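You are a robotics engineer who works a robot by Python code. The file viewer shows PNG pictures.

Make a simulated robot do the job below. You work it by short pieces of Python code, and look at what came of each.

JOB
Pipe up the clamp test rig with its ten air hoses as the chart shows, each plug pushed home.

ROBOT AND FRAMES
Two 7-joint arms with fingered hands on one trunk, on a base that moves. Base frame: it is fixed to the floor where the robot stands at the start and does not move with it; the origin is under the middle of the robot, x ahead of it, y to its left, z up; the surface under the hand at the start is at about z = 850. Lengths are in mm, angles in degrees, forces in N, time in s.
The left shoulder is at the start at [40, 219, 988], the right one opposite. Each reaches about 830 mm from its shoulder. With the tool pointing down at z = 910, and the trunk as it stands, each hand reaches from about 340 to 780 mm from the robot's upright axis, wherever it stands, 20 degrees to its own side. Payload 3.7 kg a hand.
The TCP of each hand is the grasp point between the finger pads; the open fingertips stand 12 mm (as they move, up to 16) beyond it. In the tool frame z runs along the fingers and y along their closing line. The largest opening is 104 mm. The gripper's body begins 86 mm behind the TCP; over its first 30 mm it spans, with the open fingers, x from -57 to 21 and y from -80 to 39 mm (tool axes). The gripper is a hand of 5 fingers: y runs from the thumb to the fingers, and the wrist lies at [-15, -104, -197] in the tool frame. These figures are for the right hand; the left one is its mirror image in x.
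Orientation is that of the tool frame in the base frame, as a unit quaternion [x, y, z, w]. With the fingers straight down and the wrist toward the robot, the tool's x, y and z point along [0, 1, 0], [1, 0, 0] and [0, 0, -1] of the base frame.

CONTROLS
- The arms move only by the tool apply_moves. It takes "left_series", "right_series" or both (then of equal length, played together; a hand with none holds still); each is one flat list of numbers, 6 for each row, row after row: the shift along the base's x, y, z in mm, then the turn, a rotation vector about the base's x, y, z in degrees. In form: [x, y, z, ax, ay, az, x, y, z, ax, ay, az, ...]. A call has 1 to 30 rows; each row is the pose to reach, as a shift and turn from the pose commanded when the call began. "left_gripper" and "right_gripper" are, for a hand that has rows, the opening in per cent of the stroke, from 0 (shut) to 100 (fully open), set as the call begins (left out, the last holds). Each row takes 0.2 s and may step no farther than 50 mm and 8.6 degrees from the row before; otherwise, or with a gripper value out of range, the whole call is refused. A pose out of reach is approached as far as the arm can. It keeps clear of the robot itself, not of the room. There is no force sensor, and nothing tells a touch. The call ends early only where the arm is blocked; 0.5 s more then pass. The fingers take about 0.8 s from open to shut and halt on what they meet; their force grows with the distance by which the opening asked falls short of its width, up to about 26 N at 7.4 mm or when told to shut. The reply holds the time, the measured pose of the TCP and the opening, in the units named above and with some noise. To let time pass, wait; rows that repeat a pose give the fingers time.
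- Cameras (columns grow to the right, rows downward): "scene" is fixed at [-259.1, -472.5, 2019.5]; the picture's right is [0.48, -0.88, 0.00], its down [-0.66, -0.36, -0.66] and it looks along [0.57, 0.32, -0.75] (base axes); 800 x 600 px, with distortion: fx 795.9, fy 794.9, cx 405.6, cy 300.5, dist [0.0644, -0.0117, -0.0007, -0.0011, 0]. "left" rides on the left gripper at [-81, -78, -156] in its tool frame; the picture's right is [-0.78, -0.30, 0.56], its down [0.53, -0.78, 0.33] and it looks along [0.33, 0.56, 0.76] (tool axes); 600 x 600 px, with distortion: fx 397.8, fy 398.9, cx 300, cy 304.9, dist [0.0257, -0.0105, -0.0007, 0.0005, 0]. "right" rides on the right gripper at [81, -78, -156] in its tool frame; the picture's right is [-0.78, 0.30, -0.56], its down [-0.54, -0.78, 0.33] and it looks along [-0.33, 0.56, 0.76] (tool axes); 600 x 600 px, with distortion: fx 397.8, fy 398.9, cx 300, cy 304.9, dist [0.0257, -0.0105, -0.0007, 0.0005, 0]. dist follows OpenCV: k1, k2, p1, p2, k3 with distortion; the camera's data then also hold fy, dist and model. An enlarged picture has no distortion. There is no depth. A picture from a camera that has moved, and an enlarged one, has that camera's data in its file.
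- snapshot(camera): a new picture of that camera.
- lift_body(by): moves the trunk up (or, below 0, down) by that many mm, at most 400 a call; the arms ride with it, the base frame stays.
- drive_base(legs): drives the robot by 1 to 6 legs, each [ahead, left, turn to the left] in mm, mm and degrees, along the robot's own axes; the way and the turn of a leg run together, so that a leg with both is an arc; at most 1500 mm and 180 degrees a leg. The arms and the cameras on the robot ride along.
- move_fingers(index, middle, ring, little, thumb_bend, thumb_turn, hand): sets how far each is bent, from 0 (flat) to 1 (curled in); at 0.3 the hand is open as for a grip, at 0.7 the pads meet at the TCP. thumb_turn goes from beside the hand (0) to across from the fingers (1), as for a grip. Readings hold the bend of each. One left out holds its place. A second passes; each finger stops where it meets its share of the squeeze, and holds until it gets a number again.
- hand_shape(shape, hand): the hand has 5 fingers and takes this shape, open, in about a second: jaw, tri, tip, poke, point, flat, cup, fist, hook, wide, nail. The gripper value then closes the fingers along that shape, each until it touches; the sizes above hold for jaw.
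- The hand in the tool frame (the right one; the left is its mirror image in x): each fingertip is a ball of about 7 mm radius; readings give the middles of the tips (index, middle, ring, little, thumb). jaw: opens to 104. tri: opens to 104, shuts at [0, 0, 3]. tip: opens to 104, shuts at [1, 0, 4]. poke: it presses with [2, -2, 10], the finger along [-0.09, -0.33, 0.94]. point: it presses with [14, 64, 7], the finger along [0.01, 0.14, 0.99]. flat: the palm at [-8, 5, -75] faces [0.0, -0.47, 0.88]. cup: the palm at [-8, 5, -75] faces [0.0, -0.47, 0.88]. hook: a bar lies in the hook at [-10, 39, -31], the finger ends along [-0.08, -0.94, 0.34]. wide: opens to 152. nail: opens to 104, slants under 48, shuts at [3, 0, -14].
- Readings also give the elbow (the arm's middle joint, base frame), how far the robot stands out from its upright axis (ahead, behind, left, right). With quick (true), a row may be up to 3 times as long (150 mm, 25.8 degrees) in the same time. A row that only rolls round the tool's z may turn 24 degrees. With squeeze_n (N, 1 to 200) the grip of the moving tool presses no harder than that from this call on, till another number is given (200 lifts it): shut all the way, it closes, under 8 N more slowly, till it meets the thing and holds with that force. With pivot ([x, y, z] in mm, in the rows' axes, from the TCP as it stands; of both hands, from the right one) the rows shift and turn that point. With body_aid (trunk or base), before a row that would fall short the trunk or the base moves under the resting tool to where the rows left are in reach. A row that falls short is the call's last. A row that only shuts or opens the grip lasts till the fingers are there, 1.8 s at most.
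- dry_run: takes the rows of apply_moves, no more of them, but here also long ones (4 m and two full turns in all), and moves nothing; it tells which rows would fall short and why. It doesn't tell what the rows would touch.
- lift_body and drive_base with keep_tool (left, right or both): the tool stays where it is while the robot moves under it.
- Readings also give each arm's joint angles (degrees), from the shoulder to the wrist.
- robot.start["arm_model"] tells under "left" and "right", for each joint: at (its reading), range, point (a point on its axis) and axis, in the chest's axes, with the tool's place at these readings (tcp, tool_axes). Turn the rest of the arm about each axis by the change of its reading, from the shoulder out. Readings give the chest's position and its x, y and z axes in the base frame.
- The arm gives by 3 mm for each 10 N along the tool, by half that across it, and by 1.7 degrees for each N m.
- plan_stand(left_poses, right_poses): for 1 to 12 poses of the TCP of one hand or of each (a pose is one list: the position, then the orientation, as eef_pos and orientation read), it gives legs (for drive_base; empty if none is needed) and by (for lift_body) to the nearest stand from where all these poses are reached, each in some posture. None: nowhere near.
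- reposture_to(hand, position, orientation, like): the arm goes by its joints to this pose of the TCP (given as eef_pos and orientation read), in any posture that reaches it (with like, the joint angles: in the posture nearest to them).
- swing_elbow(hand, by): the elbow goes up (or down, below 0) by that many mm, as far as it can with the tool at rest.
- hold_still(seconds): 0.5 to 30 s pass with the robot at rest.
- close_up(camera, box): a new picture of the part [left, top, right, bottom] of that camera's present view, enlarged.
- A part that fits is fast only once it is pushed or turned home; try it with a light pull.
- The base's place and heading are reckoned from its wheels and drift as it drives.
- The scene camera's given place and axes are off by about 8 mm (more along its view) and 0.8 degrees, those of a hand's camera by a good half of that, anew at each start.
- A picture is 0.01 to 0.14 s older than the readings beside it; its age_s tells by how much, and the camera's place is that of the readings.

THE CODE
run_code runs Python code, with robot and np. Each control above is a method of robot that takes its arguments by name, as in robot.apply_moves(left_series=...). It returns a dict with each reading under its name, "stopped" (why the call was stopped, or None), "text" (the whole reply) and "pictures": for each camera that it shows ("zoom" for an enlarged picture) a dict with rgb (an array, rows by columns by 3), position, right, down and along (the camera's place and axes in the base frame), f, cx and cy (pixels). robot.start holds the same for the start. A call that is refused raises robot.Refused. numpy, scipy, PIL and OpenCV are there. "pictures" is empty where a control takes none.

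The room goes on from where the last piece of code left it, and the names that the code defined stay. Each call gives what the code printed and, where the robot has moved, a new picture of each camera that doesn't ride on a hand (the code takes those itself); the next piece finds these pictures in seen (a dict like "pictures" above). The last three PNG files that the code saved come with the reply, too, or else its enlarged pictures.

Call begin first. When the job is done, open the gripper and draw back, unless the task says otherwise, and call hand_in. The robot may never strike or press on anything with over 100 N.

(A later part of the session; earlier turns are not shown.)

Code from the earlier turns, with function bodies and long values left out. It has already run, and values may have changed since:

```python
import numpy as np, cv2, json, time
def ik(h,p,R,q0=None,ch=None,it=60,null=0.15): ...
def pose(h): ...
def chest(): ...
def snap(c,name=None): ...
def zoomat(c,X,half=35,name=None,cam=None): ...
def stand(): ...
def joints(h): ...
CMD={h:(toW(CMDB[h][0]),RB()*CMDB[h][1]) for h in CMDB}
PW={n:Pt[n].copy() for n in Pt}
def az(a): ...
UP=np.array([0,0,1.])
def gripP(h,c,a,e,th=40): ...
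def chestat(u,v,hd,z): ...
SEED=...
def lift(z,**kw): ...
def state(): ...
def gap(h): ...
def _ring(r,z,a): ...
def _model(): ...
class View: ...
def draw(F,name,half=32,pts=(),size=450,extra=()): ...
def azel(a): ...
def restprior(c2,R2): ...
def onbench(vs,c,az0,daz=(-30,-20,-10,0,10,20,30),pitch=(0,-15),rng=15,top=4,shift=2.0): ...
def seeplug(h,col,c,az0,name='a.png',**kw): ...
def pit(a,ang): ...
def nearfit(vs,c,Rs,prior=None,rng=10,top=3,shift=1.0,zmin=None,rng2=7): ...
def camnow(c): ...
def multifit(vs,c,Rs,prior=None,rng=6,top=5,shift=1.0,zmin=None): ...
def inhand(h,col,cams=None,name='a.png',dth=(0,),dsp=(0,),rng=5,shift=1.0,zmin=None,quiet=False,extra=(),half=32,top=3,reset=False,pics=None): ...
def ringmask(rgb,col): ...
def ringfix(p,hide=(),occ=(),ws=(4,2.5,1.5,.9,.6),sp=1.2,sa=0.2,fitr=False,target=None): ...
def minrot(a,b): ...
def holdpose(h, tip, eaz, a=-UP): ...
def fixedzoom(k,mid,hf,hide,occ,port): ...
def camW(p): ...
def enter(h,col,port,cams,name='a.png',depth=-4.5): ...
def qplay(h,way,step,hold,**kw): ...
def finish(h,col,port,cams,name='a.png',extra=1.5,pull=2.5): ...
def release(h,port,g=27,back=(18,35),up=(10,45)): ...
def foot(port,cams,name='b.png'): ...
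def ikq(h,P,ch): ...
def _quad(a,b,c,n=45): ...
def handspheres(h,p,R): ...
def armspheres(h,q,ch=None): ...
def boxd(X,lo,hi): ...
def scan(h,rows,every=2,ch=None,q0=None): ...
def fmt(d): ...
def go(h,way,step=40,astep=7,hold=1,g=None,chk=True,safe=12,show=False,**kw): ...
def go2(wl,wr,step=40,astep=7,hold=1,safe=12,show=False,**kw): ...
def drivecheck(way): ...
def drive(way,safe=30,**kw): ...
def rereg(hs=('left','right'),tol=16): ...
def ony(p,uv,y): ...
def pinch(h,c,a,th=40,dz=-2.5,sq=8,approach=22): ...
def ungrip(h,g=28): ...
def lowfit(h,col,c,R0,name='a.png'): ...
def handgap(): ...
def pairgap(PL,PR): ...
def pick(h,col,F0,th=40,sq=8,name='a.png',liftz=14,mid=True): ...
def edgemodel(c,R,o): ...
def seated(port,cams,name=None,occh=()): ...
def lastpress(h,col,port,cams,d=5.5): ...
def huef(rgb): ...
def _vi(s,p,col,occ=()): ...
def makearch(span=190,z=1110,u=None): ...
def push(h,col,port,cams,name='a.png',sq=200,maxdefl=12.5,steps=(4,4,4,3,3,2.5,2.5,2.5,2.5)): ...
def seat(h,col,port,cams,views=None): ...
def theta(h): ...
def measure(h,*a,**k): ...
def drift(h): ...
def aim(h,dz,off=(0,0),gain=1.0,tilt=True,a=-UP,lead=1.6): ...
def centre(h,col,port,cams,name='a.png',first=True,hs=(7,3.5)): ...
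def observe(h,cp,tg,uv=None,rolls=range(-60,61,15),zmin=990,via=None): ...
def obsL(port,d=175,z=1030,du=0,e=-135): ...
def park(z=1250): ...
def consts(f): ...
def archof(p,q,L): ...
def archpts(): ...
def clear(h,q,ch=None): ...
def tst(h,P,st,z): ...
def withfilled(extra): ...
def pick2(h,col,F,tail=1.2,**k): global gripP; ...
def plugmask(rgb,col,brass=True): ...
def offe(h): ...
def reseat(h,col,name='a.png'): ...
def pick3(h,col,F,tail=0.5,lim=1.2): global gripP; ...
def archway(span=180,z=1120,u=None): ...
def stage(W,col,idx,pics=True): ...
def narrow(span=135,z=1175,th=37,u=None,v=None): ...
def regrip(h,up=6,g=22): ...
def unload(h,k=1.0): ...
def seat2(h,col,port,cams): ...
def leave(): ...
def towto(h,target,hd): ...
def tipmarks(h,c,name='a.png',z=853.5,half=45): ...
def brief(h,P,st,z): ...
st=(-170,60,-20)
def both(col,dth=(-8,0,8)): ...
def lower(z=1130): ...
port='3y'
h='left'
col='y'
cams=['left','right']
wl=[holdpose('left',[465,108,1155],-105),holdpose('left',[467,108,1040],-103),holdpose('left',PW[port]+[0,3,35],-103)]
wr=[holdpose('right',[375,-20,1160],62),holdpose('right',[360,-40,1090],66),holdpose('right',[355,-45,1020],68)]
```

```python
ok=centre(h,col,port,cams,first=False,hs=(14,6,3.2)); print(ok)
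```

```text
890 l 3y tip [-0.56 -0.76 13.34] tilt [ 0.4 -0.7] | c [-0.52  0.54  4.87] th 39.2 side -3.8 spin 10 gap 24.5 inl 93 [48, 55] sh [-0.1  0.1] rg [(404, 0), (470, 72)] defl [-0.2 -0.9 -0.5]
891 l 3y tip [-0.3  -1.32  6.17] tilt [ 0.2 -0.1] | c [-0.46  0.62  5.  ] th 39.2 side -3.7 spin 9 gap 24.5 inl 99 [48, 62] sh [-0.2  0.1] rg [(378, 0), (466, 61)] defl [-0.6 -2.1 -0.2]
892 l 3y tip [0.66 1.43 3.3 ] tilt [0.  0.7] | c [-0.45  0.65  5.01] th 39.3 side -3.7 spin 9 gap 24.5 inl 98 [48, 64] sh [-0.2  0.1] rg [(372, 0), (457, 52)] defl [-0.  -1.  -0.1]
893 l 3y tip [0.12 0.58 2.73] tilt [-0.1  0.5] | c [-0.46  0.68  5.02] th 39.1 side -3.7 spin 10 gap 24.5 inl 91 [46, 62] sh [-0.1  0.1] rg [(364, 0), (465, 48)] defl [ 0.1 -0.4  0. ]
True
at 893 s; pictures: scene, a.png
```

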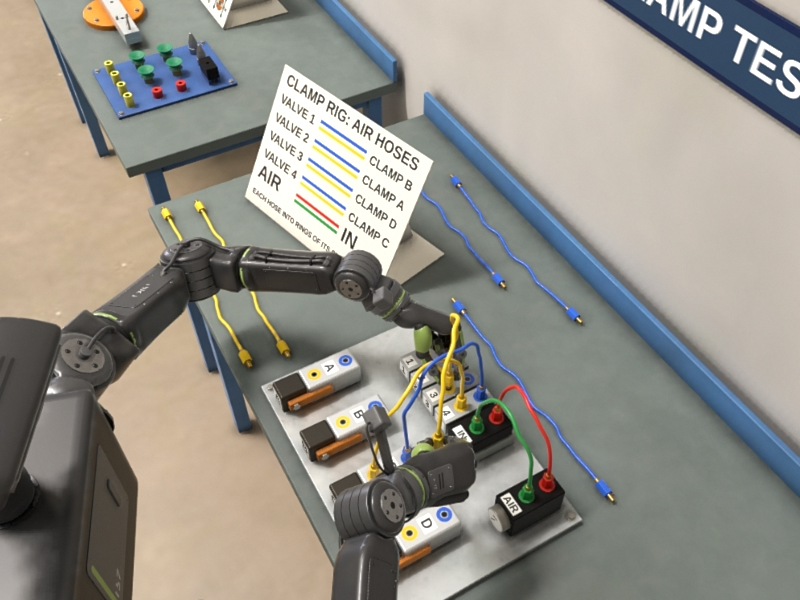

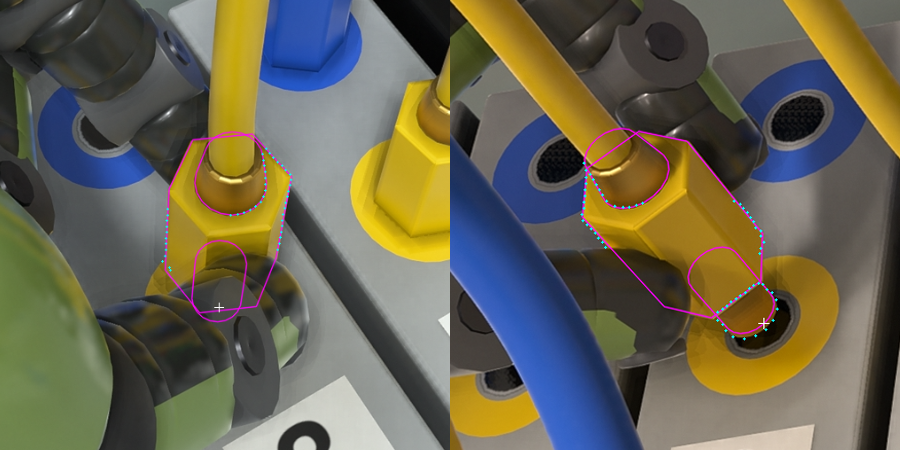

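```python
r=seat2(h,col,port,cams); print(r)
```

```text
895 l 3y tip [-0.29  0.66 -2.83] tilt [-0.2  2.4] | c [-0.86  0.23  4.48] th 41.0 side -4.3 spin 8 gap 25.0 inl 92 [43, 52] sh [0.  0.1] rg [(362, 2), (463, 32)] defl [ 0.3 -0.7  1. ]
entered True
897 l 3y tip [-0.01  0.06 -5.48] tilt [-0.1  0.4] | c [-1.22  0.61  4.45] th 39.1 side -3.9 spin 7 gap 22.3 inl 79 [36, 57] sh [ 0. -0.] rg [(318, 0), (451, 31)] defl [0.5 0.  2.1]
898 l 3y tip [-0.04  0.02 -6.66] tilt [-0.3 -0.1] | c [-1.44  0.74  4.39] th 38.6 side -4.1 spin 6 gap 22.3 inl 76 [32, 53] sh [ 0.3 -0.2] rg [(321, 1), (448, 23)] defl [1.2 0.6 4.7]
898 l 3y tip [ 0.07  0.07 -7.62] tilt [0.9 0.7] | c [-1.78  0.81  4.  ] th 39.8 side -3.4 spin 6 gap 21.6 inl 62 [32, 46] sh [ 0.1 -0. ] rg [(312, 0), (435, 15)] defl [1.5 0.7 7.2]
899 l 3y tip [ 0.09  0.16 -8.62] tilt [0.8 1.2] | c [-1.82  0.84  3.88] th 40.4 side -3.7 spin 6 gap 22.6 inl 63 [31, 47] sh [ 0.1 -0.1] rg [(302, 4), (415, 14)] defl [1.8 0.6 9.1]
900 l 3y tip [  0.12   0.05 -12.51] tilt [0.6 0.2] | c [-1.78  0.79  3.76] th 39.4 side -3.7 spin 5 gap 22.6 inl 57 [28, 33] sh [-0.  0.] rg [(272, 5), (393, 13)] defl [2.2 0.8 8.2]
pushed True
901 l 3y tip [  0.1    0.08 -12.6 ] tilt [0.5 0.3] | c [-1.77  0.88  3.71] th 39.4 side -3.9 spin 5 gap 21.3 inl 58 [29, 34] sh [0.1 0. ] rg [(285, 5), (403, 12)] defl [2.1 0.8 9. ]
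903 l 3y tip [  0.55  -0.47 -11.6 ] tilt [ 3.3 -2.8] | c [ 0.51 -0.06  4.4 ] th 36.7 side 0.4 spin 16 gap 26.1 inl 55 [35, 28] sh [-0.2  0.4] rg [(349, 16), (390, 17)] defl [-0.1 -1.1  0.3]
   depth pressed -12.60 pulled -11.60
holds True
905 l 3y tip [  0.02  -0.04 -12.52] tilt [ 0.  -0.3] | c [-1.16  0.19  4.05] th 38.6 side -4.0 spin 4 gap 23.1 inl 50 [30, 27] sh [0.1 0.2] rg [(279, 5), (413, 16)] defl [1.4 0.8 6.6]
True
at 906 s; pictures: scene, a.png, b.png
```

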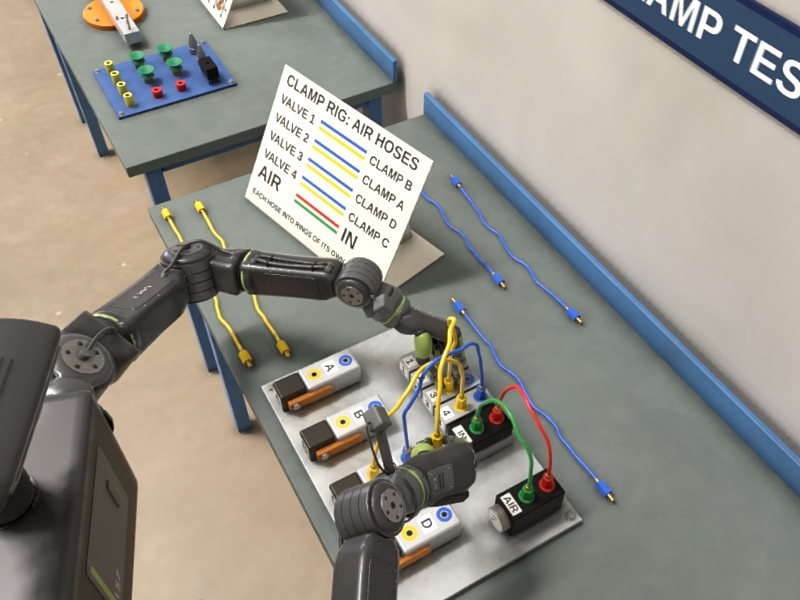

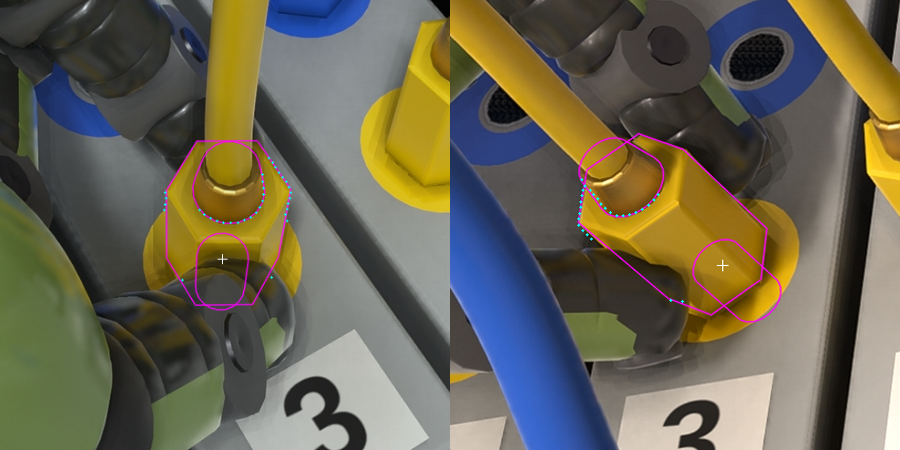

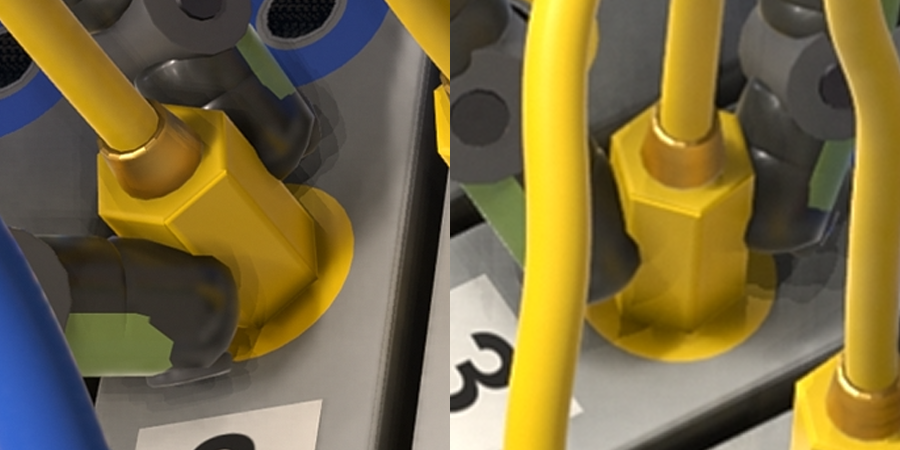

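```python
release(h,port,g=24,back=(18,40),up=(10,50))
_=seated(port,['left','right','scene'],'b.png',occh=['left','right'])
port='Dy'; h='right'; cams=['right','left']
wl=[gripP('left',[400,190,1060],-UP,az(-120),40),obsL(port,d=200,z=1045,du=-15,e=-128)]
wr=[holdpose('right',[315,-70,1000],70),holdpose('right',PW[port]+[0,-2,32],68)]
print([round(pairgap(a,b)) for a,b in zip(wl,wr)])
go2(wl,wr,step=18,hold=2,show=True)
M=measure(h,col,port,cams,dth=(-8,-4,0,4,8),dsp=(-10,0,10),top=3,rng=6)
snap('left','c.png')
```

```text
3y gap under body -0.33 mm tilt [ 0.2 -0.2] score 0.76 ['left', 'right', 'scene']
[263, 192]
left chart 165 rig 67 top 141 wall 374 plugs 52 arch 68
right chart 477 rig 52 top 116 wall 336 plugs 98 arch 61
914 r Dy tip [-1.32 -4.24 34.44] tilt [-4.3 -8. ] | c [ 1.23 -0.4   4.58] th 55.6 side -2.0 spin -8 gap 24.1 inl 79 [42, 52] sh [-0.2 -0.4] rg [(268, 0), (223, 90)] defl [-0.2  0.2  1.6]
at 914 s; pictures: scene, b.png, a.png, c.png
```

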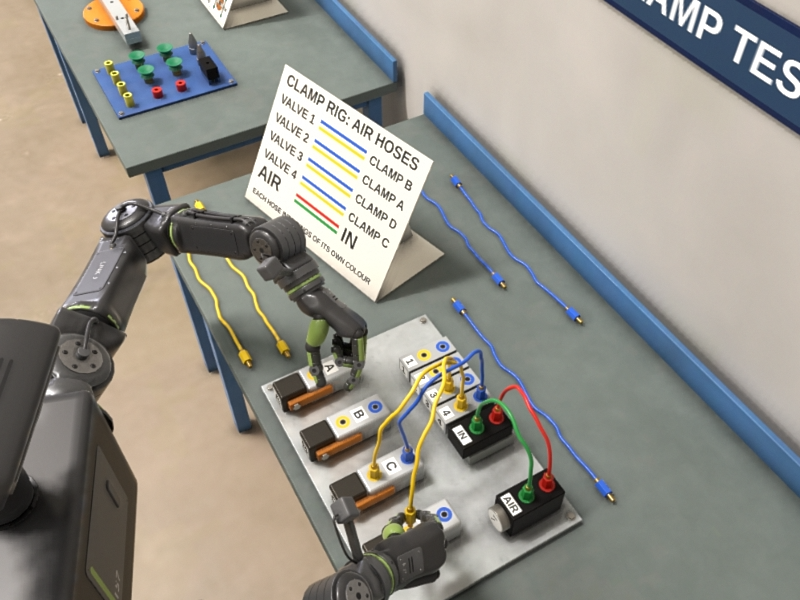

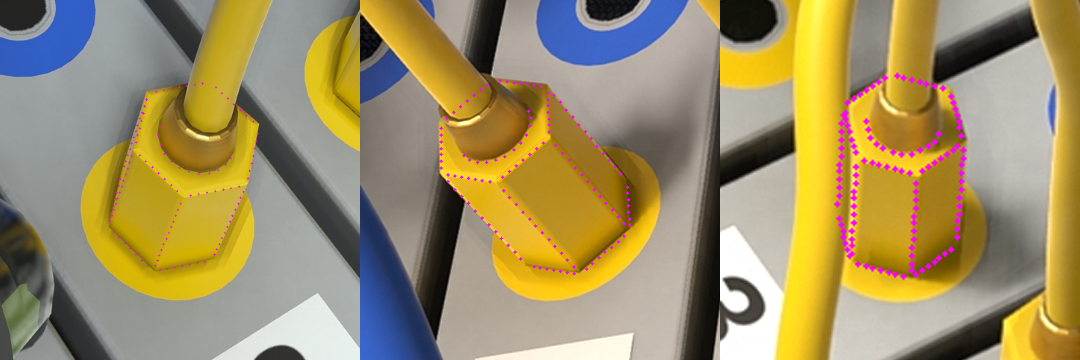

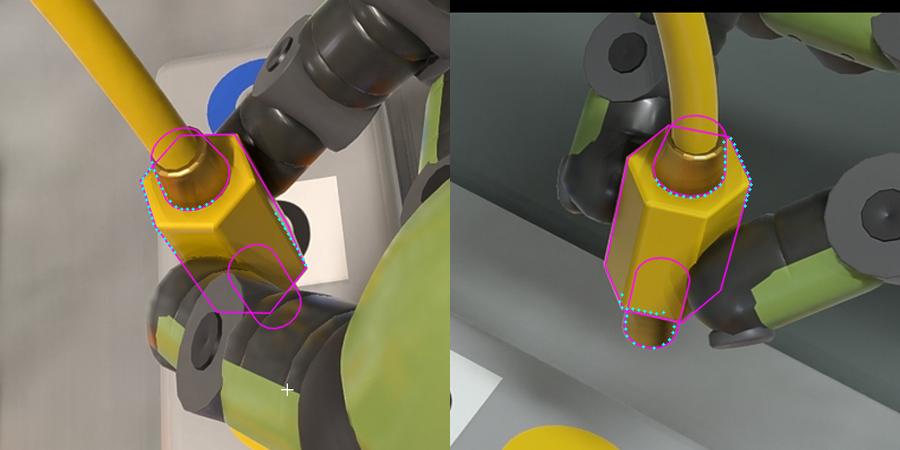

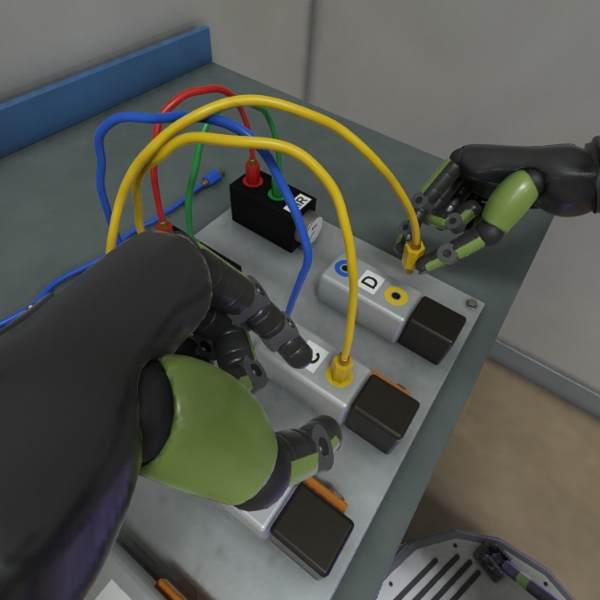

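```python
P=holdpose('right',PW[port]+[0,0,-12],68); print(brief('right',P,stand(),1130))
ok=centre(h,col,port,cams,first=False,hs=(14,6,3.2)); print(ok)
```

```text
r e0 m16 a100 c503 r6 p94 t58 w382
915 r Dy tip [-1.8  -4.17 13.26] tilt [-4.1 -6.7] | c [ 0.8  -0.23  4.98] th 63.3 side -3.1 spin -5 gap 24.1 inl 69 [37, 56] sh [-0.1 -0.4] rg [(343, 0), (215, 73)] defl [-0.6 -1.4  1.2]
918 r Dy tip [-3.11 -2.4   5.25] tilt [-6.3 -8.9] | c [ 0.35 -1.03  6.31] th 73.8 side -5.6 spin -18 gap 24.1 inl 63 [51, 30] sh [-0.  -0.4] rg [(326, 7), (204, 47)] defl [-0.7 -1.2  0.8]
922 r Dy tip [ 0.19 -2.73  4.26] tilt [-1.9 -7. ] | c [ 0.45 -1.02  6.65] th 83.5 side -4.3 spin -22 gap 24.1 inl 70 [51, 39] sh [-0.2 -0.9] rg [(186, 0), (234, 55)] defl [ 0.1 -1.4  1.3]
924 r Dy tip [-2.97 -3.6   3.23] tilt [-4.5 -7.4] | c [ 0.4  -0.97  6.53] th 94.8 side -5.5 spin -22 gap 24.1 inl 52 [39, 29] sh [-0.1 -0.4] rg [(195, 6), (197, 44)] defl [-1.1 -1.9  0.5]
927 r Dy tip [ 2.76 -3.21  3.52] tilt [ 2.2 -6. ] | c [ 0.67 -0.48  5.49] th 101.3 side -0.0 spin -15 gap 24.1 inl 49 [51, 25] sh [-0.1  0.3] rg [(114, 0), (212, 48)] defl [ 0.7 -1.4  0.8]
931 r Dy tip [-0.05 -1.48  6.95] tilt [-0.3 -4.7] | c [ 0.55 -1.22  6.07] th 107.9 side 0.4 spin 1 gap 23.2 inl 43 [34, 26] sh [-0.1  0.1] rg [(184, 0), (218, 67)] defl [ 1.3 -1.8  4.6]
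False
at 933 s; pictures: scene, a.png
```

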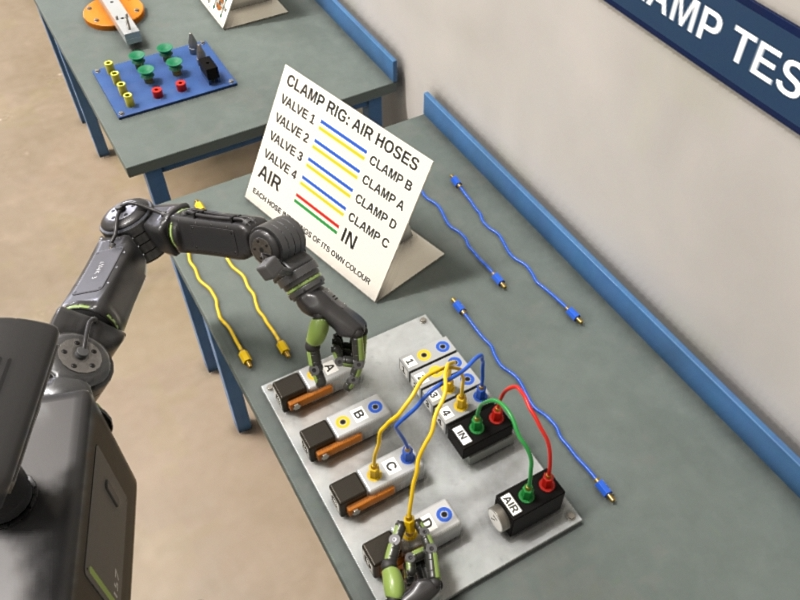

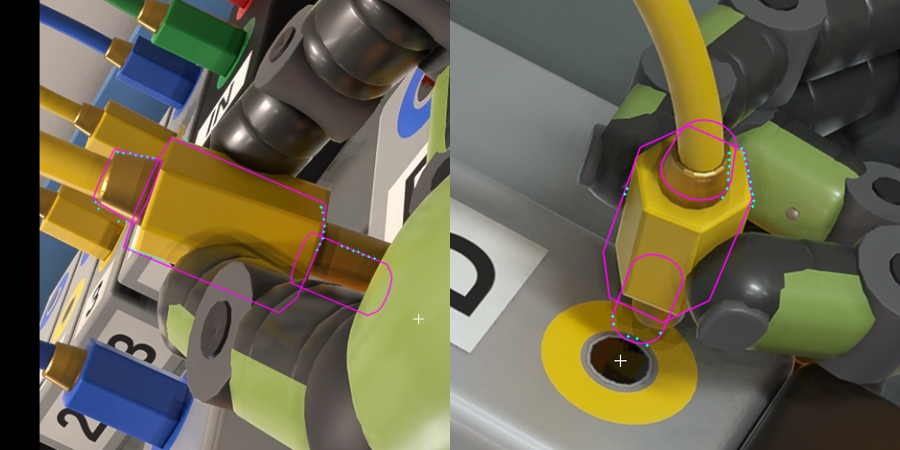

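```python
print(pose('right')[0],CMD['right'][0],joints('right'))
qplay('right',[(CMD['right'][0]+[3,3,28],None)],10,1)
print('defl',pose('right')[0]-CMD['right'][0],gap('right'))
snap('left','c.png')
zoomat('scene',np.array([280,-110,900.]),110,'b.png')
inhand('right','y',['right','left'],dth=(-5,0,5,10),dsp=(-20,-10,0,10),shift=2,name='a.png')
```

```text
[285.95 -91.65 934.  ] [284.93 -89.95 928.42] [  17.7   30.3  -45.6  103.9 -144.4   -7.6  -84.9]
defl [ 0.93 -1.71  0.98] 24.334954283910214
934 right c [1.65 0.06 3.73] th 118.5 side -2.5 spin -3 off e -0.1 al -0.4 gap 24.3 | tilt [ -7.86 -11.85] inl 93 [52, 62] sh [ 0.18 -0.21]
at 934 s; pictures: scene, c.png, b.png, a.png
```

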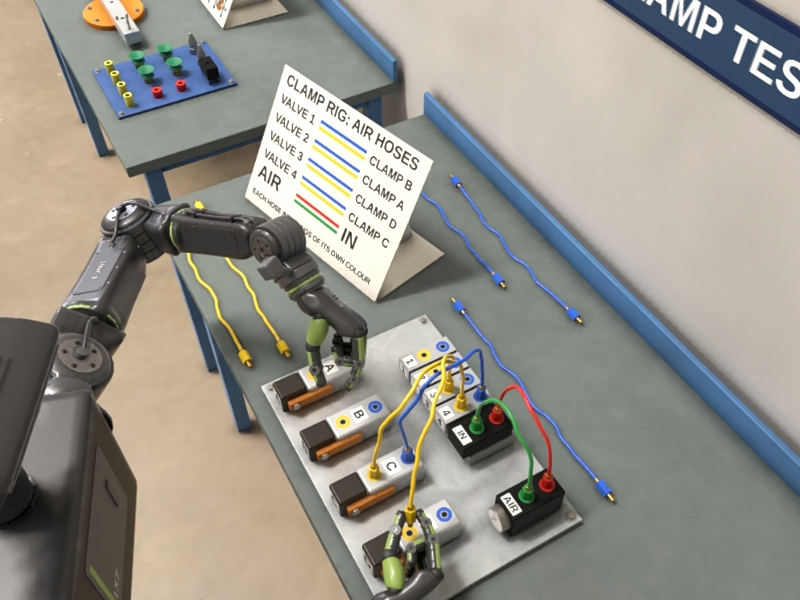

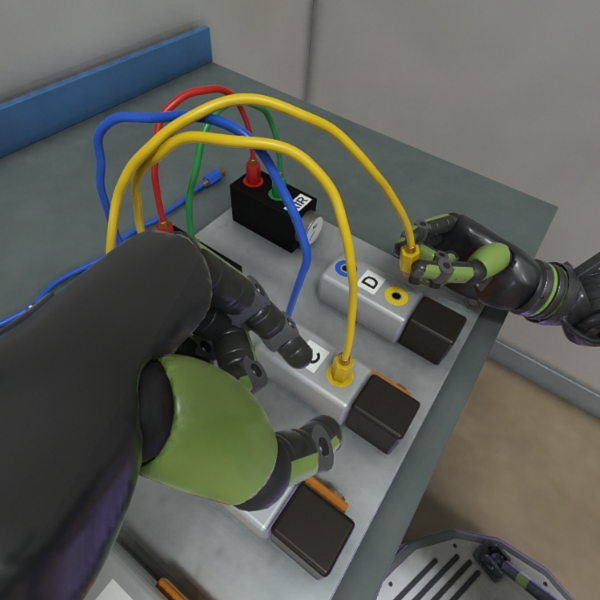

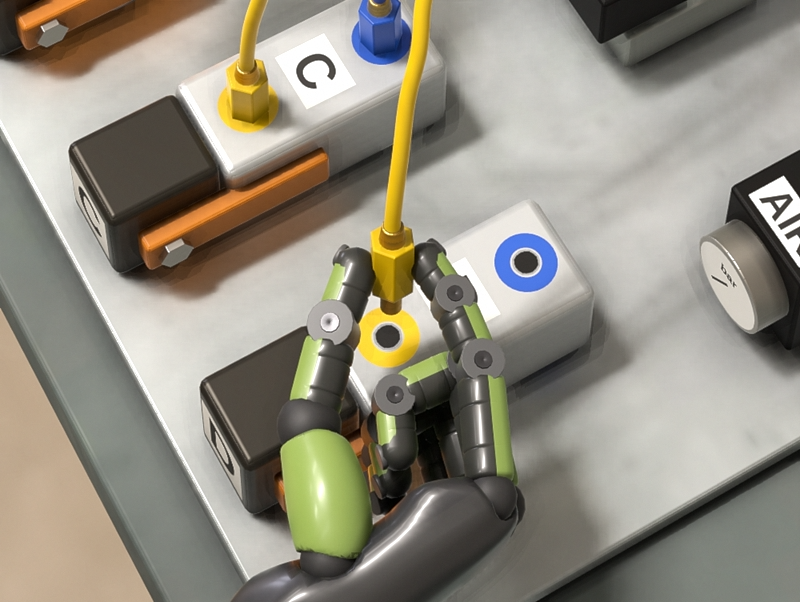

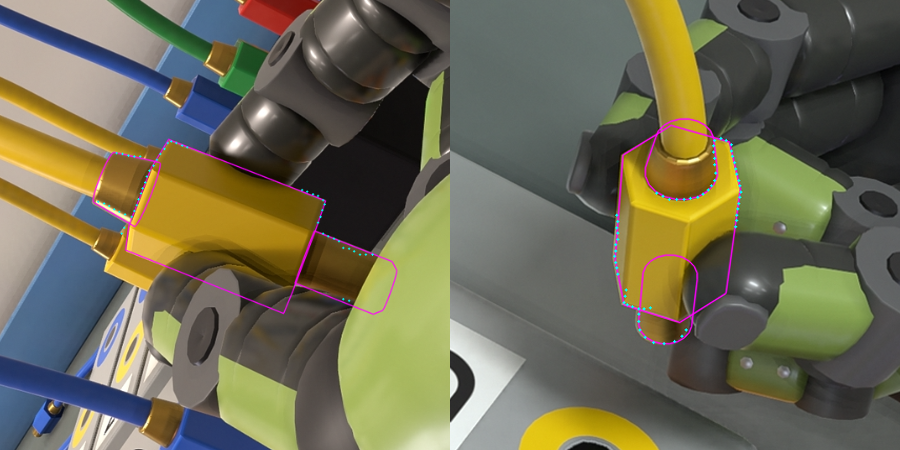

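```python
def thnow(h,col,cams=None,name=None):
    inhand(h,col,cams or [h],dth=(-24,-16,-8,0,8),dsp=(-10,0,10),shift=2,name=name)
    return theta(h) if theta.__code__.co_argcount==1 else None
for pos,th in (([305,-80,1000],90),([335,-60,1030],68)):
    ok=go('right',[gripP('right',np.array(pos,float),-UP,az(68),th)],step=14,astep=4,hold=8,show=True)
    t=thnow('right','y',['right','left'],'a.png'); print(ok,t,joints('right'))
    if not ok or gap('right')<21: break
snap('left','c.png')
```

```text
right chart 505 rig 8 top 33 wall 418 plugs 93 arch 90
937 right c [2.11 0.35 3.35] th 116.8 side -0.5 spin -3 off e -0.7 al -1.0 gap 24.0 | tilt [-10.32 -23.67] inl 89 [52, 48] sh [ 1.04 -2.18]
True 116.82280627779238 [  29.8   32.5  -43.   113.9 -140.5   19.7  -83.6]
right chart 489 rig 53 top 103 wall 405 plugs 107 arch 74
940 right c [1.29 0.33 3.59] th 114.8 side 0.6 spin -3 off e -0.1 al -0.3 gap 24.0 | tilt [-15.01 -39.14] inl 102 [62, 44] sh [ 0.85 -1.37]
True 114.8367869046172 [  49.5   27.6  -47.2  113.8 -139.3   50.2  -84.9]
at 940 s; pictures: scene, a.png, c.png
```

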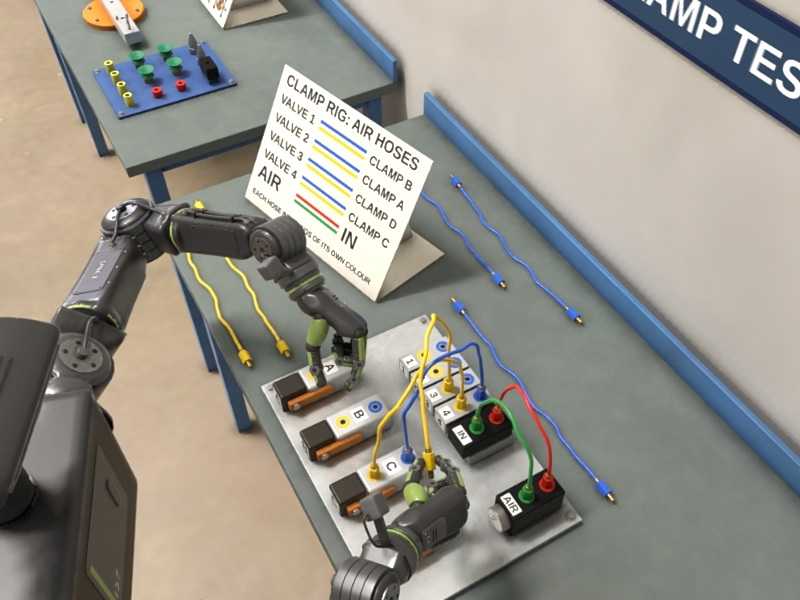

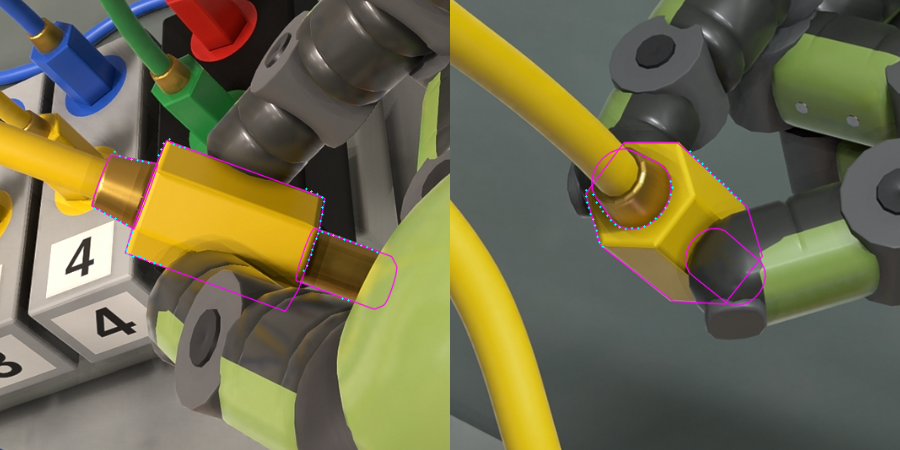

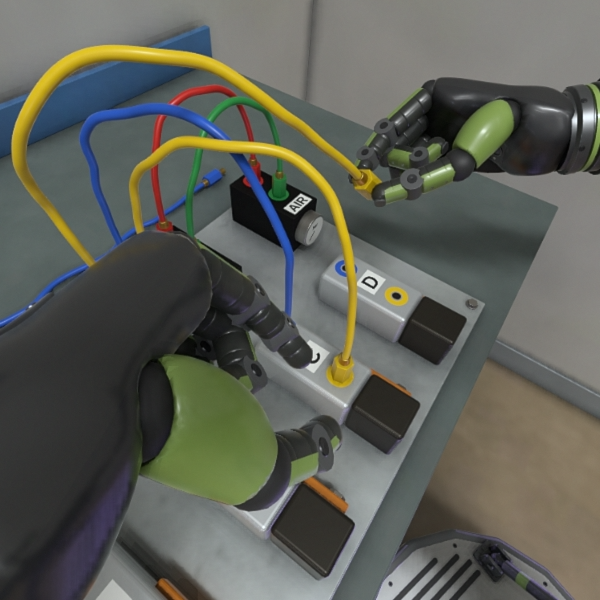

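```python
ok=go('right',[gripP('right',np.array([345,-45,1030.]),-UP,az(62),42)],step=14,astep=4,hold=2,show=True)
qplay('right',[(None,None)],3,2,right_gripper=0,squeeze_n=7)
for i in range(3):
    qplay('right',[(None,None)],3,15)
    t=thnow('right','y',['right','left'],'a.png')
    if gap('right')<21.5 or offe('right')[0]>2.2: break
snap('left','c.png')
```

```text
right chart 469 rig 98 top 154 wall 403 plugs 106 arch 55
946 right c [ 3.65 -0.73  4.07] th 103.2 side 1.0 spin -6 off e -0.7 al -3.1 gap 26.5 | tilt [-22.78 -44.92] inl 93 [70, 28] sh [-0.51 -1.43]
950 right c [ 3.42 -1.27  4.01] th 96.9 side 0.5 spin -2 off e 0.0 al -2.5 gap 26.1 | tilt [-21.6  -41.82] inl 81 [59, 24] sh [-0.64 -1.45]
954 right c [ 2.69 -1.24  4.25] th 94.3 side 5.5 spin 2 off e 0.1 al -2.5 gap 26.1 | tilt [-16.46 -42.61] inl 102 [79, 29] sh [-0.78 -1.46]
at 954 s; pictures: scene, a.png, c.png
```

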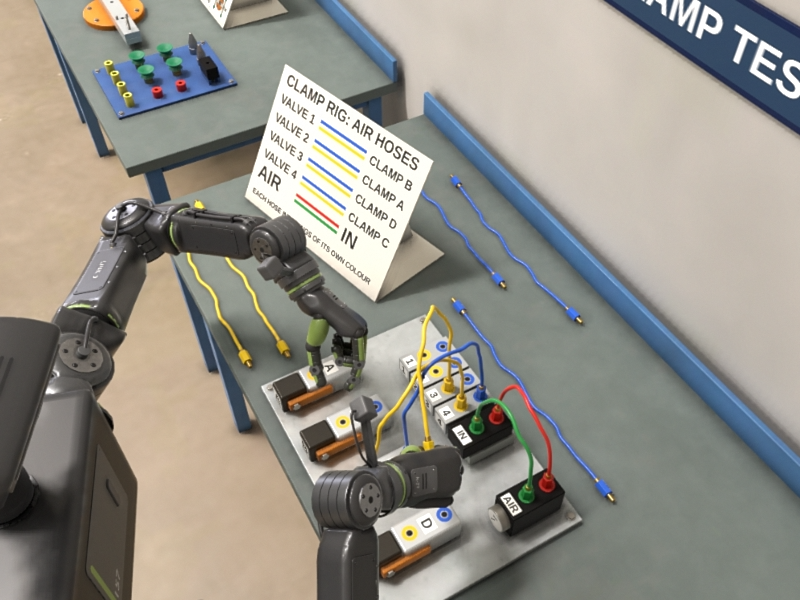

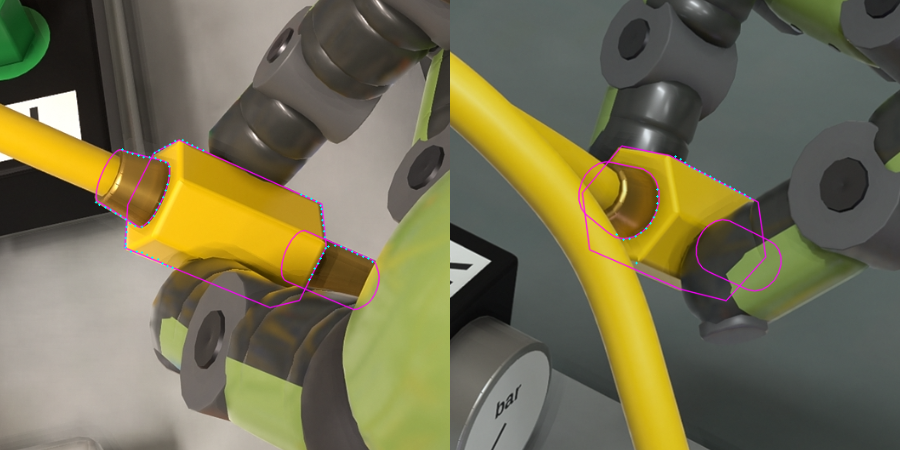

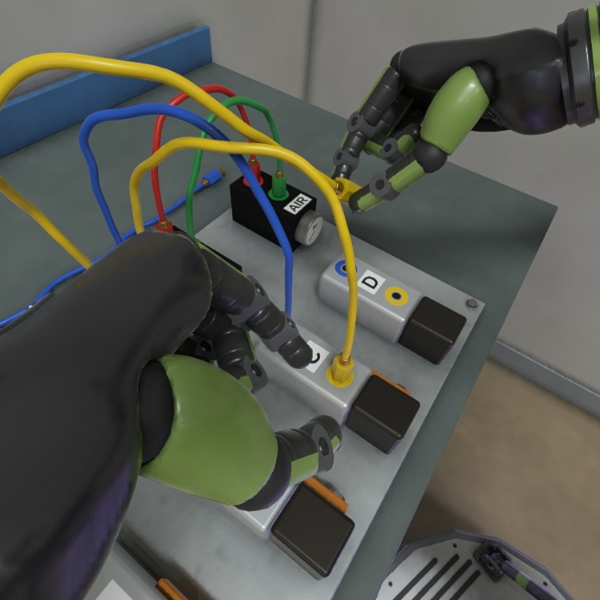

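```python
for th in (15,-10):
    P=gripP('right',np.array([345,-50,1030.]),-UP,az(62),th); print(th,tst('right',P,stand(),1130),round(pairgap(P,CMD['left'])))
for st in (tuple(stand()),(-170,20,0),(-150,-40,10),(-150,-100,15),(-120,-100,25),(-170,-60,5),(-200,-60,0)):
    print(np.round(st),[brief('right',holdpose('right',PW['Dy']+[0,0,-10],e) if 0 else gripP('right',PW['Dy']+[0,0,12],-UP,az(e),40),st,1130) for e in (120,135)],brief('left',obsL('Dy',d=200,z=1045,du=0,e=-120),st,1130))
```

```text
15 [ 111   11  -98   95 -109   74  -78] e0 m34 el[  67 -308 1240] chart 472 rig 123 top 223 wall 464 plugs 109 arch 55 -59
-10 [ 116   -6 -105   76  -98   87  -95] e0 m17 el[  87 -216 1266] chart 408 rig 123 top 224 wall 502 plugs 108 arch 36 -40
[-167.   51.  -19.] ['r e0 m0 a94 c485 r7 p89 t79 w402', 'r e159 m0 a148 c543 r12 p136 t3 w455'] l e0 m21 a69 c298 r137 p130 t209 w535
[-170   20    0] ['r e0 m12 a94 c485 r7 p89 t79 w328', 'r e48 m0 a98 c499 r-8 p91 t59 w413'] l e0 m38 a69 c298 r137 p130 t182 w535
[-150  -40   10] ['r e0 m25 a94 c485 r7 p89 t79 w266', 'r e0 m7 a88 c479 r7 p84 t79 w300'] l e0 m45 a69 c298 r137 p130 t189 w535
[-150 -100   15] ['r e0 m21 a94 c485 r7 p89 t79 w239', 'r e0 m17 a88 c479 r7 p84 t79 w261'] l e0 m38 a69 c298 r137 p130 t204 w535
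[-120 -100   25] ['r e0 m8 a94 c485 r7 p89 t79 w231', 'r e0 m17 a88 c479 r7 p84 t79 w241'] l e0 m37 a69 c298 r137 p130 t206 w535
[-170  -60    5] ['r e0 m29 a94 c485 r7 p89 t79 w271', 'r e0 m6 a88 c479 r7 p84 t79 w310'] l e0 m44 a69 c298 r137 p130 t197 w535
[-200  -60    0] ['r e0 m21 a94 c485 r7 p89 t79 w295', 'r e1 m0 a88 c479 r7 p84 t79 w359'] l e0 m44 a69 c298 r137 p130 t203 w535
at 954 s; pictures: none, as the robot has not moved
```

```python
PLs=gripP('left',[330,270,1110],-UP,az(-115),40)
PRs=[gripP('right',np.array([345,-50,1030.]),-UP,az(62),th) for th in (15,-10)]
print([round(pairgap(PLs,P)) for P in PRs])
go('left',[PLs],step=30,show=True)
if min(pairgap(PLs,P) for P in PRs)>25:
  for P in PRs:
    go('right',[P],step=14,astep=4,hold=10,show=True)
    t=thnow('right','y',['right'],'a.png')
    if gap('right')<21.5 or offe('right')[0]>2.5: break
snap('left','c.png')
```

```text
[238, 159]
left chart 215 rig 148 top 206 wall 498 plugs 153 arch 93
right chart 470 rig 122 top 164 wall 433 plugs 107 arch 55
960 right c [ 0.5  -0.12  5.15] th 84.5 side 1.6 spin -4 off e 1.3 al 1.0 gap 24.7 | tilt [-23.95 -48.07] inl 63 [69] sh []
right chart 408 rig 123 top 224 wall 477 plugs 108 arch 36
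963 right c [-0.62  0.87  4.51] th 67.3 side 1.2 spin -5 off e -0.3 al 1.3 gap 26.2 | tilt [-25.2  -49.87] inl 34 [37] sh []
at 963 s; pictures: scene, a.png, c.png
```

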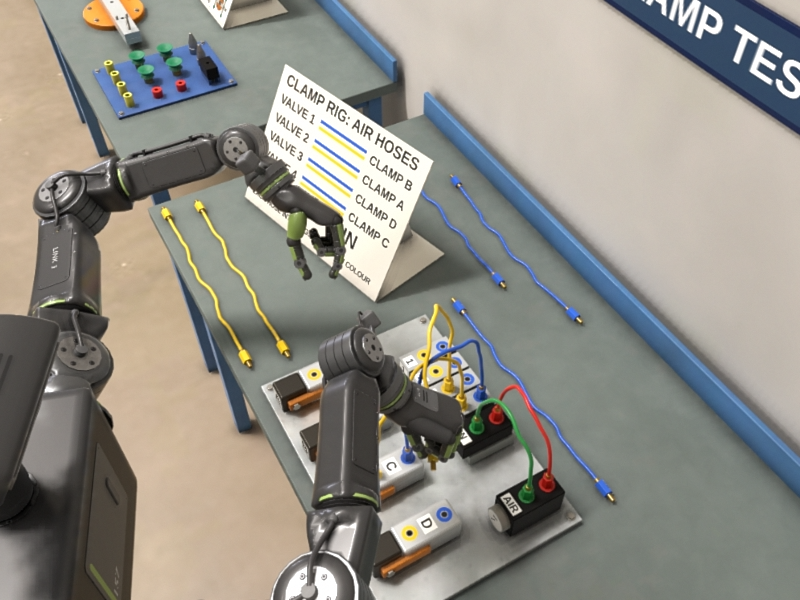

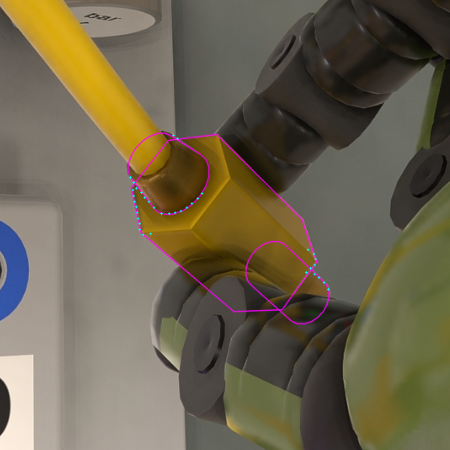

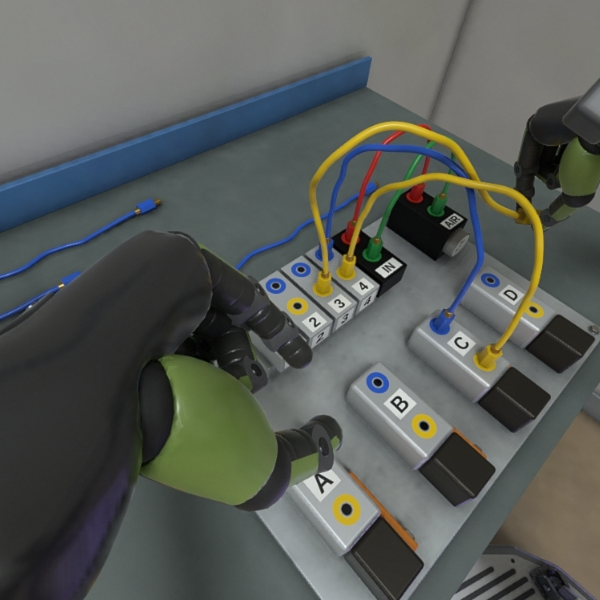

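```python
P=gripP('right',np.array([350,-55,1040.]),-UP,az(62),-20); print(tst('right',P,stand(),1130),round(pairgap(CMD['left'],P)))
go('right',[P],step=14,astep=4,hold=5,show=True)
for i in range(5):
    t=thnow('right','y',['right'],'a.png')
    if t<41 or gap('right')<21.5 or offe('right')[0]>2.5: break
    qplay('right',[(None,None)],3,10)
```

```text
[ 117  -13 -107   65  -96   94 -105] e0 m10 el[  92 -178 1263] chart 382 rig 133 top 231 wall 492 plugs 118 arch 33 138
right chart 382 rig 127 top 226 wall 492 plugs 111 arch 33
965 right c [-0.18 -0.64  5.42] th 51.4 side 0.5 spin -4 off e 0.8 al 2.2 gap 26.2 | tilt [-25.15 -48.1 ] inl 32 [36] sh []
967 right c [-0.19 -0.5   5.86] th 49.0 side -0.8 spin -3 off e 1.0 al 2.5 gap 26.2 | tilt [-25.96 -46.71] inl 31 [37] sh []
969 right c [-0.38 -0.55  6.91] th 47.4 side -2.7 spin -3 off e 1.6 al 3.4 gap 26.2 | tilt [-27.29 -45.28] inl 31 [35] sh []
972 right c [-0.5  -0.38  6.6 ] th 49.0 side -1.3 spin -3 off e 1.4 al 3.2 gap 26.2 | tilt [-26.36 -46.49] inl 30 [34] sh []
974 right c [-0.43 -0.32  6.11] th 49.9 side -0.5 spin -3 off e 1.1 al 2.8 gap 26.2 | tilt [-25.8  -47.17] inl 32 [35] sh []
at 976 s; pictures: scene, a.png
```

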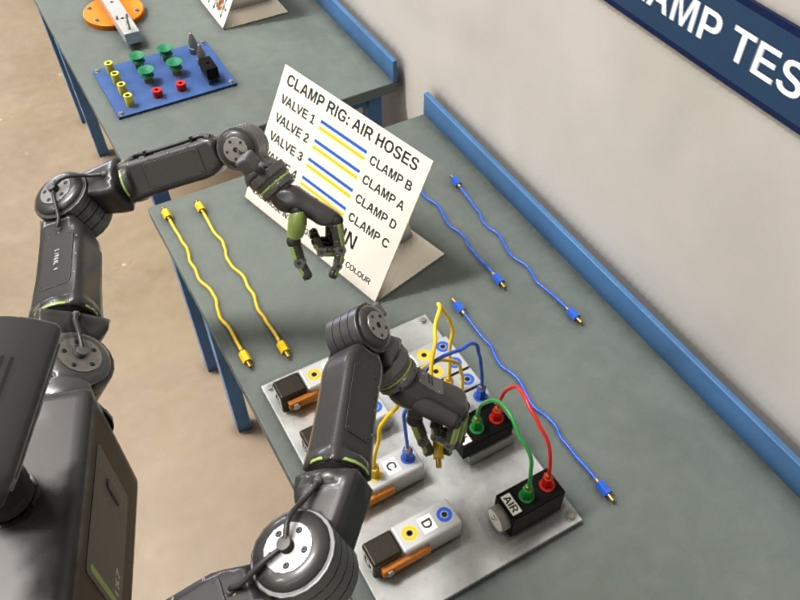

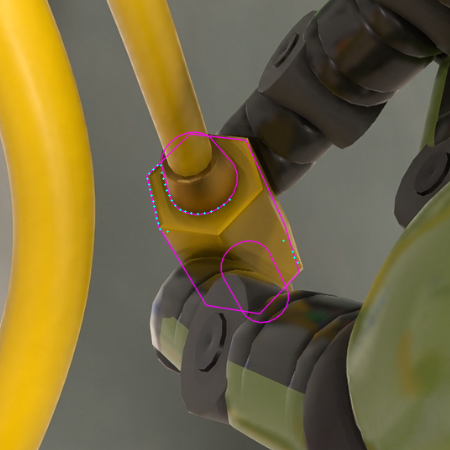

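```python
qplay('right',[(None,None)],3,1,right_gripper=0,squeeze_n=14)
P=gripP('right',np.array([345,-60,1035.]),-UP,az(66),-5)
go('right',[P],step=14,astep=5,show=True)
for st in ((-160,-25,-2),(-150,-100,15)): print(tst('right',P,st,1130))
r=drive([(-150,-100,15)],safe=-50,keep_tool='right')
state()
t=thnow('right','y',['right'],'a.png')
```

```text
right chart 396 rig 128 top 229 wall 495 plugs 118 arch 39
[ 121    9 -108   92  -96   89  -80] e0 m26 el[ 150 -286 1287] chart 440 rig 128 top 229 wall 486 plugs 118 arch 55
[ 125   16 -113   99  -90   94  -68] e0 m21 el[ 218 -299 1301] chart 440 rig 128 top 229 wall 473 plugs 118 arch 55
drive chart 215 rig 126 top 234 wall 355 plugs 102 arch -9
stand [-149.65 -103.2    15.8 ]
stand [-149.65 -103.2    15.8 ] chest z 1130.0000000000005
left [ 129.44  368.03 1109.2 ] cmd [ 129.47  368.09 1109.2 ] q [ 53.1  96.9 -34.1 100.9 130.9 -66.6  13.4] open 25.4 elbow [-270.14  422.92 1161.7 ]
right [ 344.45  -49.66 1040.  ] cmd [ 343.78  -50.85 1039.18] q [ 105.7   19.5  -89.1   98.  -107.1  113.4  -71.8] open 8.4 elbow [ 256.61 -303.35 1213.9 ]
987 right c [-0.75 -0.13  5.46] th 46.2 side -1.0 spin -4 off e 0.4 al 2.1 gap 25.0 | tilt [-18.33 -40.93] inl 40 [44] sh []
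at 987 s; pictures: scene, a.png
```

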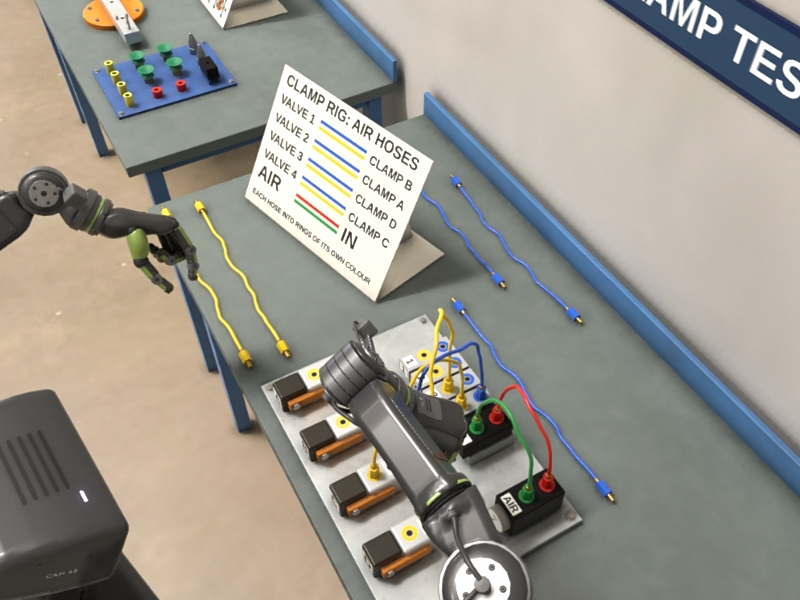

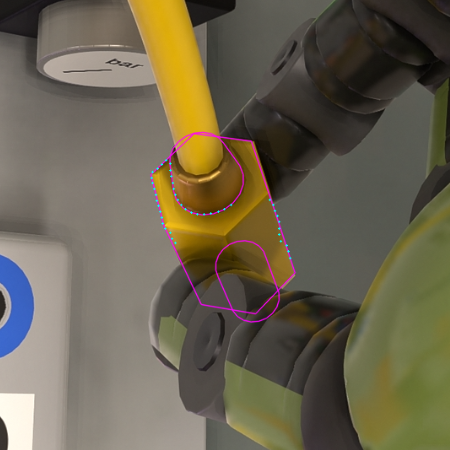

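```python
Pm=holdpose('right',[340,-65,1010],105); Pn=holdpose('right',[315,-80,985],128); Pf=holdpose('right',PW['Dy']+[0,-2,32],132)
for P in (Pm,Pn,Pf): print(tst('right',P,stand(),1130))
PLo=obsL('Dy',d=205,z=1045,du=-5,e=-122)
PLm=gripP('left',[270,250,1090],-UP,az(-105),40)
print([round(pairgap(PLm,P)) for P in (CMD['right'],Pm)],[round(pairgap(PLo,P)) for P in (Pm,Pn,Pf)])
go('left',[PLm],step=35,show=True)
rereg()
```

```text
[  79   61  -70  122 -109   47  -98] e0 m22 el[ 186 -516 1104] chart 484 rig 125 top 192 wall 256 plugs 116 arch 72
[  62   59  -53  112  -79   52 -143] e0 m29 el[ 181 -510 1058] chart 491 rig 101 top 151 wall 262 plugs 98 arch 66
[  51   60  -50  115  -79   50 -151] e0 m21 el[ 161 -521 1033] chart 493 rig 52 top 118 wall 251 plugs 90 arch 88
[172, 308] [169, 173, 190]
left chart 267 rig 182 top 246 wall 568 plugs 260 arch 210
reg [['By', 'Bb', 'Dy', 'Db', '2y', '2b', '3b'], ['Dy', 'Db']] [-0.82  0.64 -6.67] res 2.29
at 991 s; pictures: scene
```

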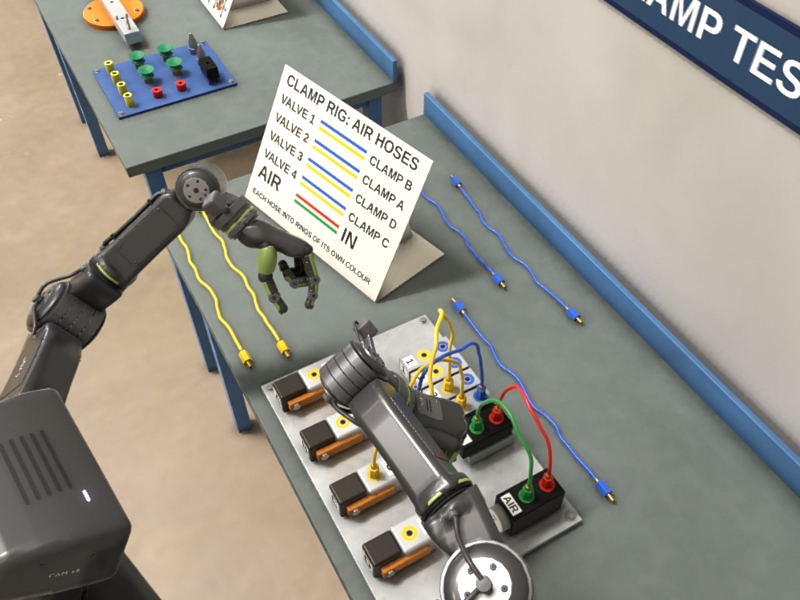

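```python
Pm=holdpose('right',[340,-65,1010],105); Pn=holdpose('right',[315,-80,985],128); Pf=holdpose('right',PW['Dy']+[0,-2,32],132)
go2([PLm,PLo,PLo],[Pm,Pn,Pf],step=25,astep=6,hold=2,show=True)
M=measure(h,col,port,cams,dth=(-8,-4,0,4,8),dsp=(-10,0,10),top=3,rng=8)
qplay('right',[(None,None)],3,5)
M=measure(h,col,port,cams,dth=(-4,0,4),dsp=(-10,0,10),top=3,rng=6)
snap('left','c.png')
```

```text
left chart 265 rig 137 top 188 wall 538 plugs 132 arch 73
right chart 460 rig 52 top 118 wall 245 plugs 90 arch 61
996 r Dy tip [-0.41 -1.62 34.77] tilt [-3.6 -3.2] | c [1.22 0.35 5.78] th 46.4 side -5.8 spin -3 gap 25.2 inl 83 [25, 67] sh [-0.1 -0.3] rg [(396, 0), (267, 90)] defl [1.9 0.2 1.5]
1000 r Dy tip [-2.6  -0.85 34.13] tilt [-7.5 -1.4] | c [ 0.83 -0.01  6.46] th 42.5 side -7.6 spin -3 gap 25.8 inl 82 [27, 66] sh [-0.1 -0.2] rg [(409, 0), (280, 90)] defl [1.8 0.3 1.4]
at 1002 s; pictures: scene, a.png, c.png
```

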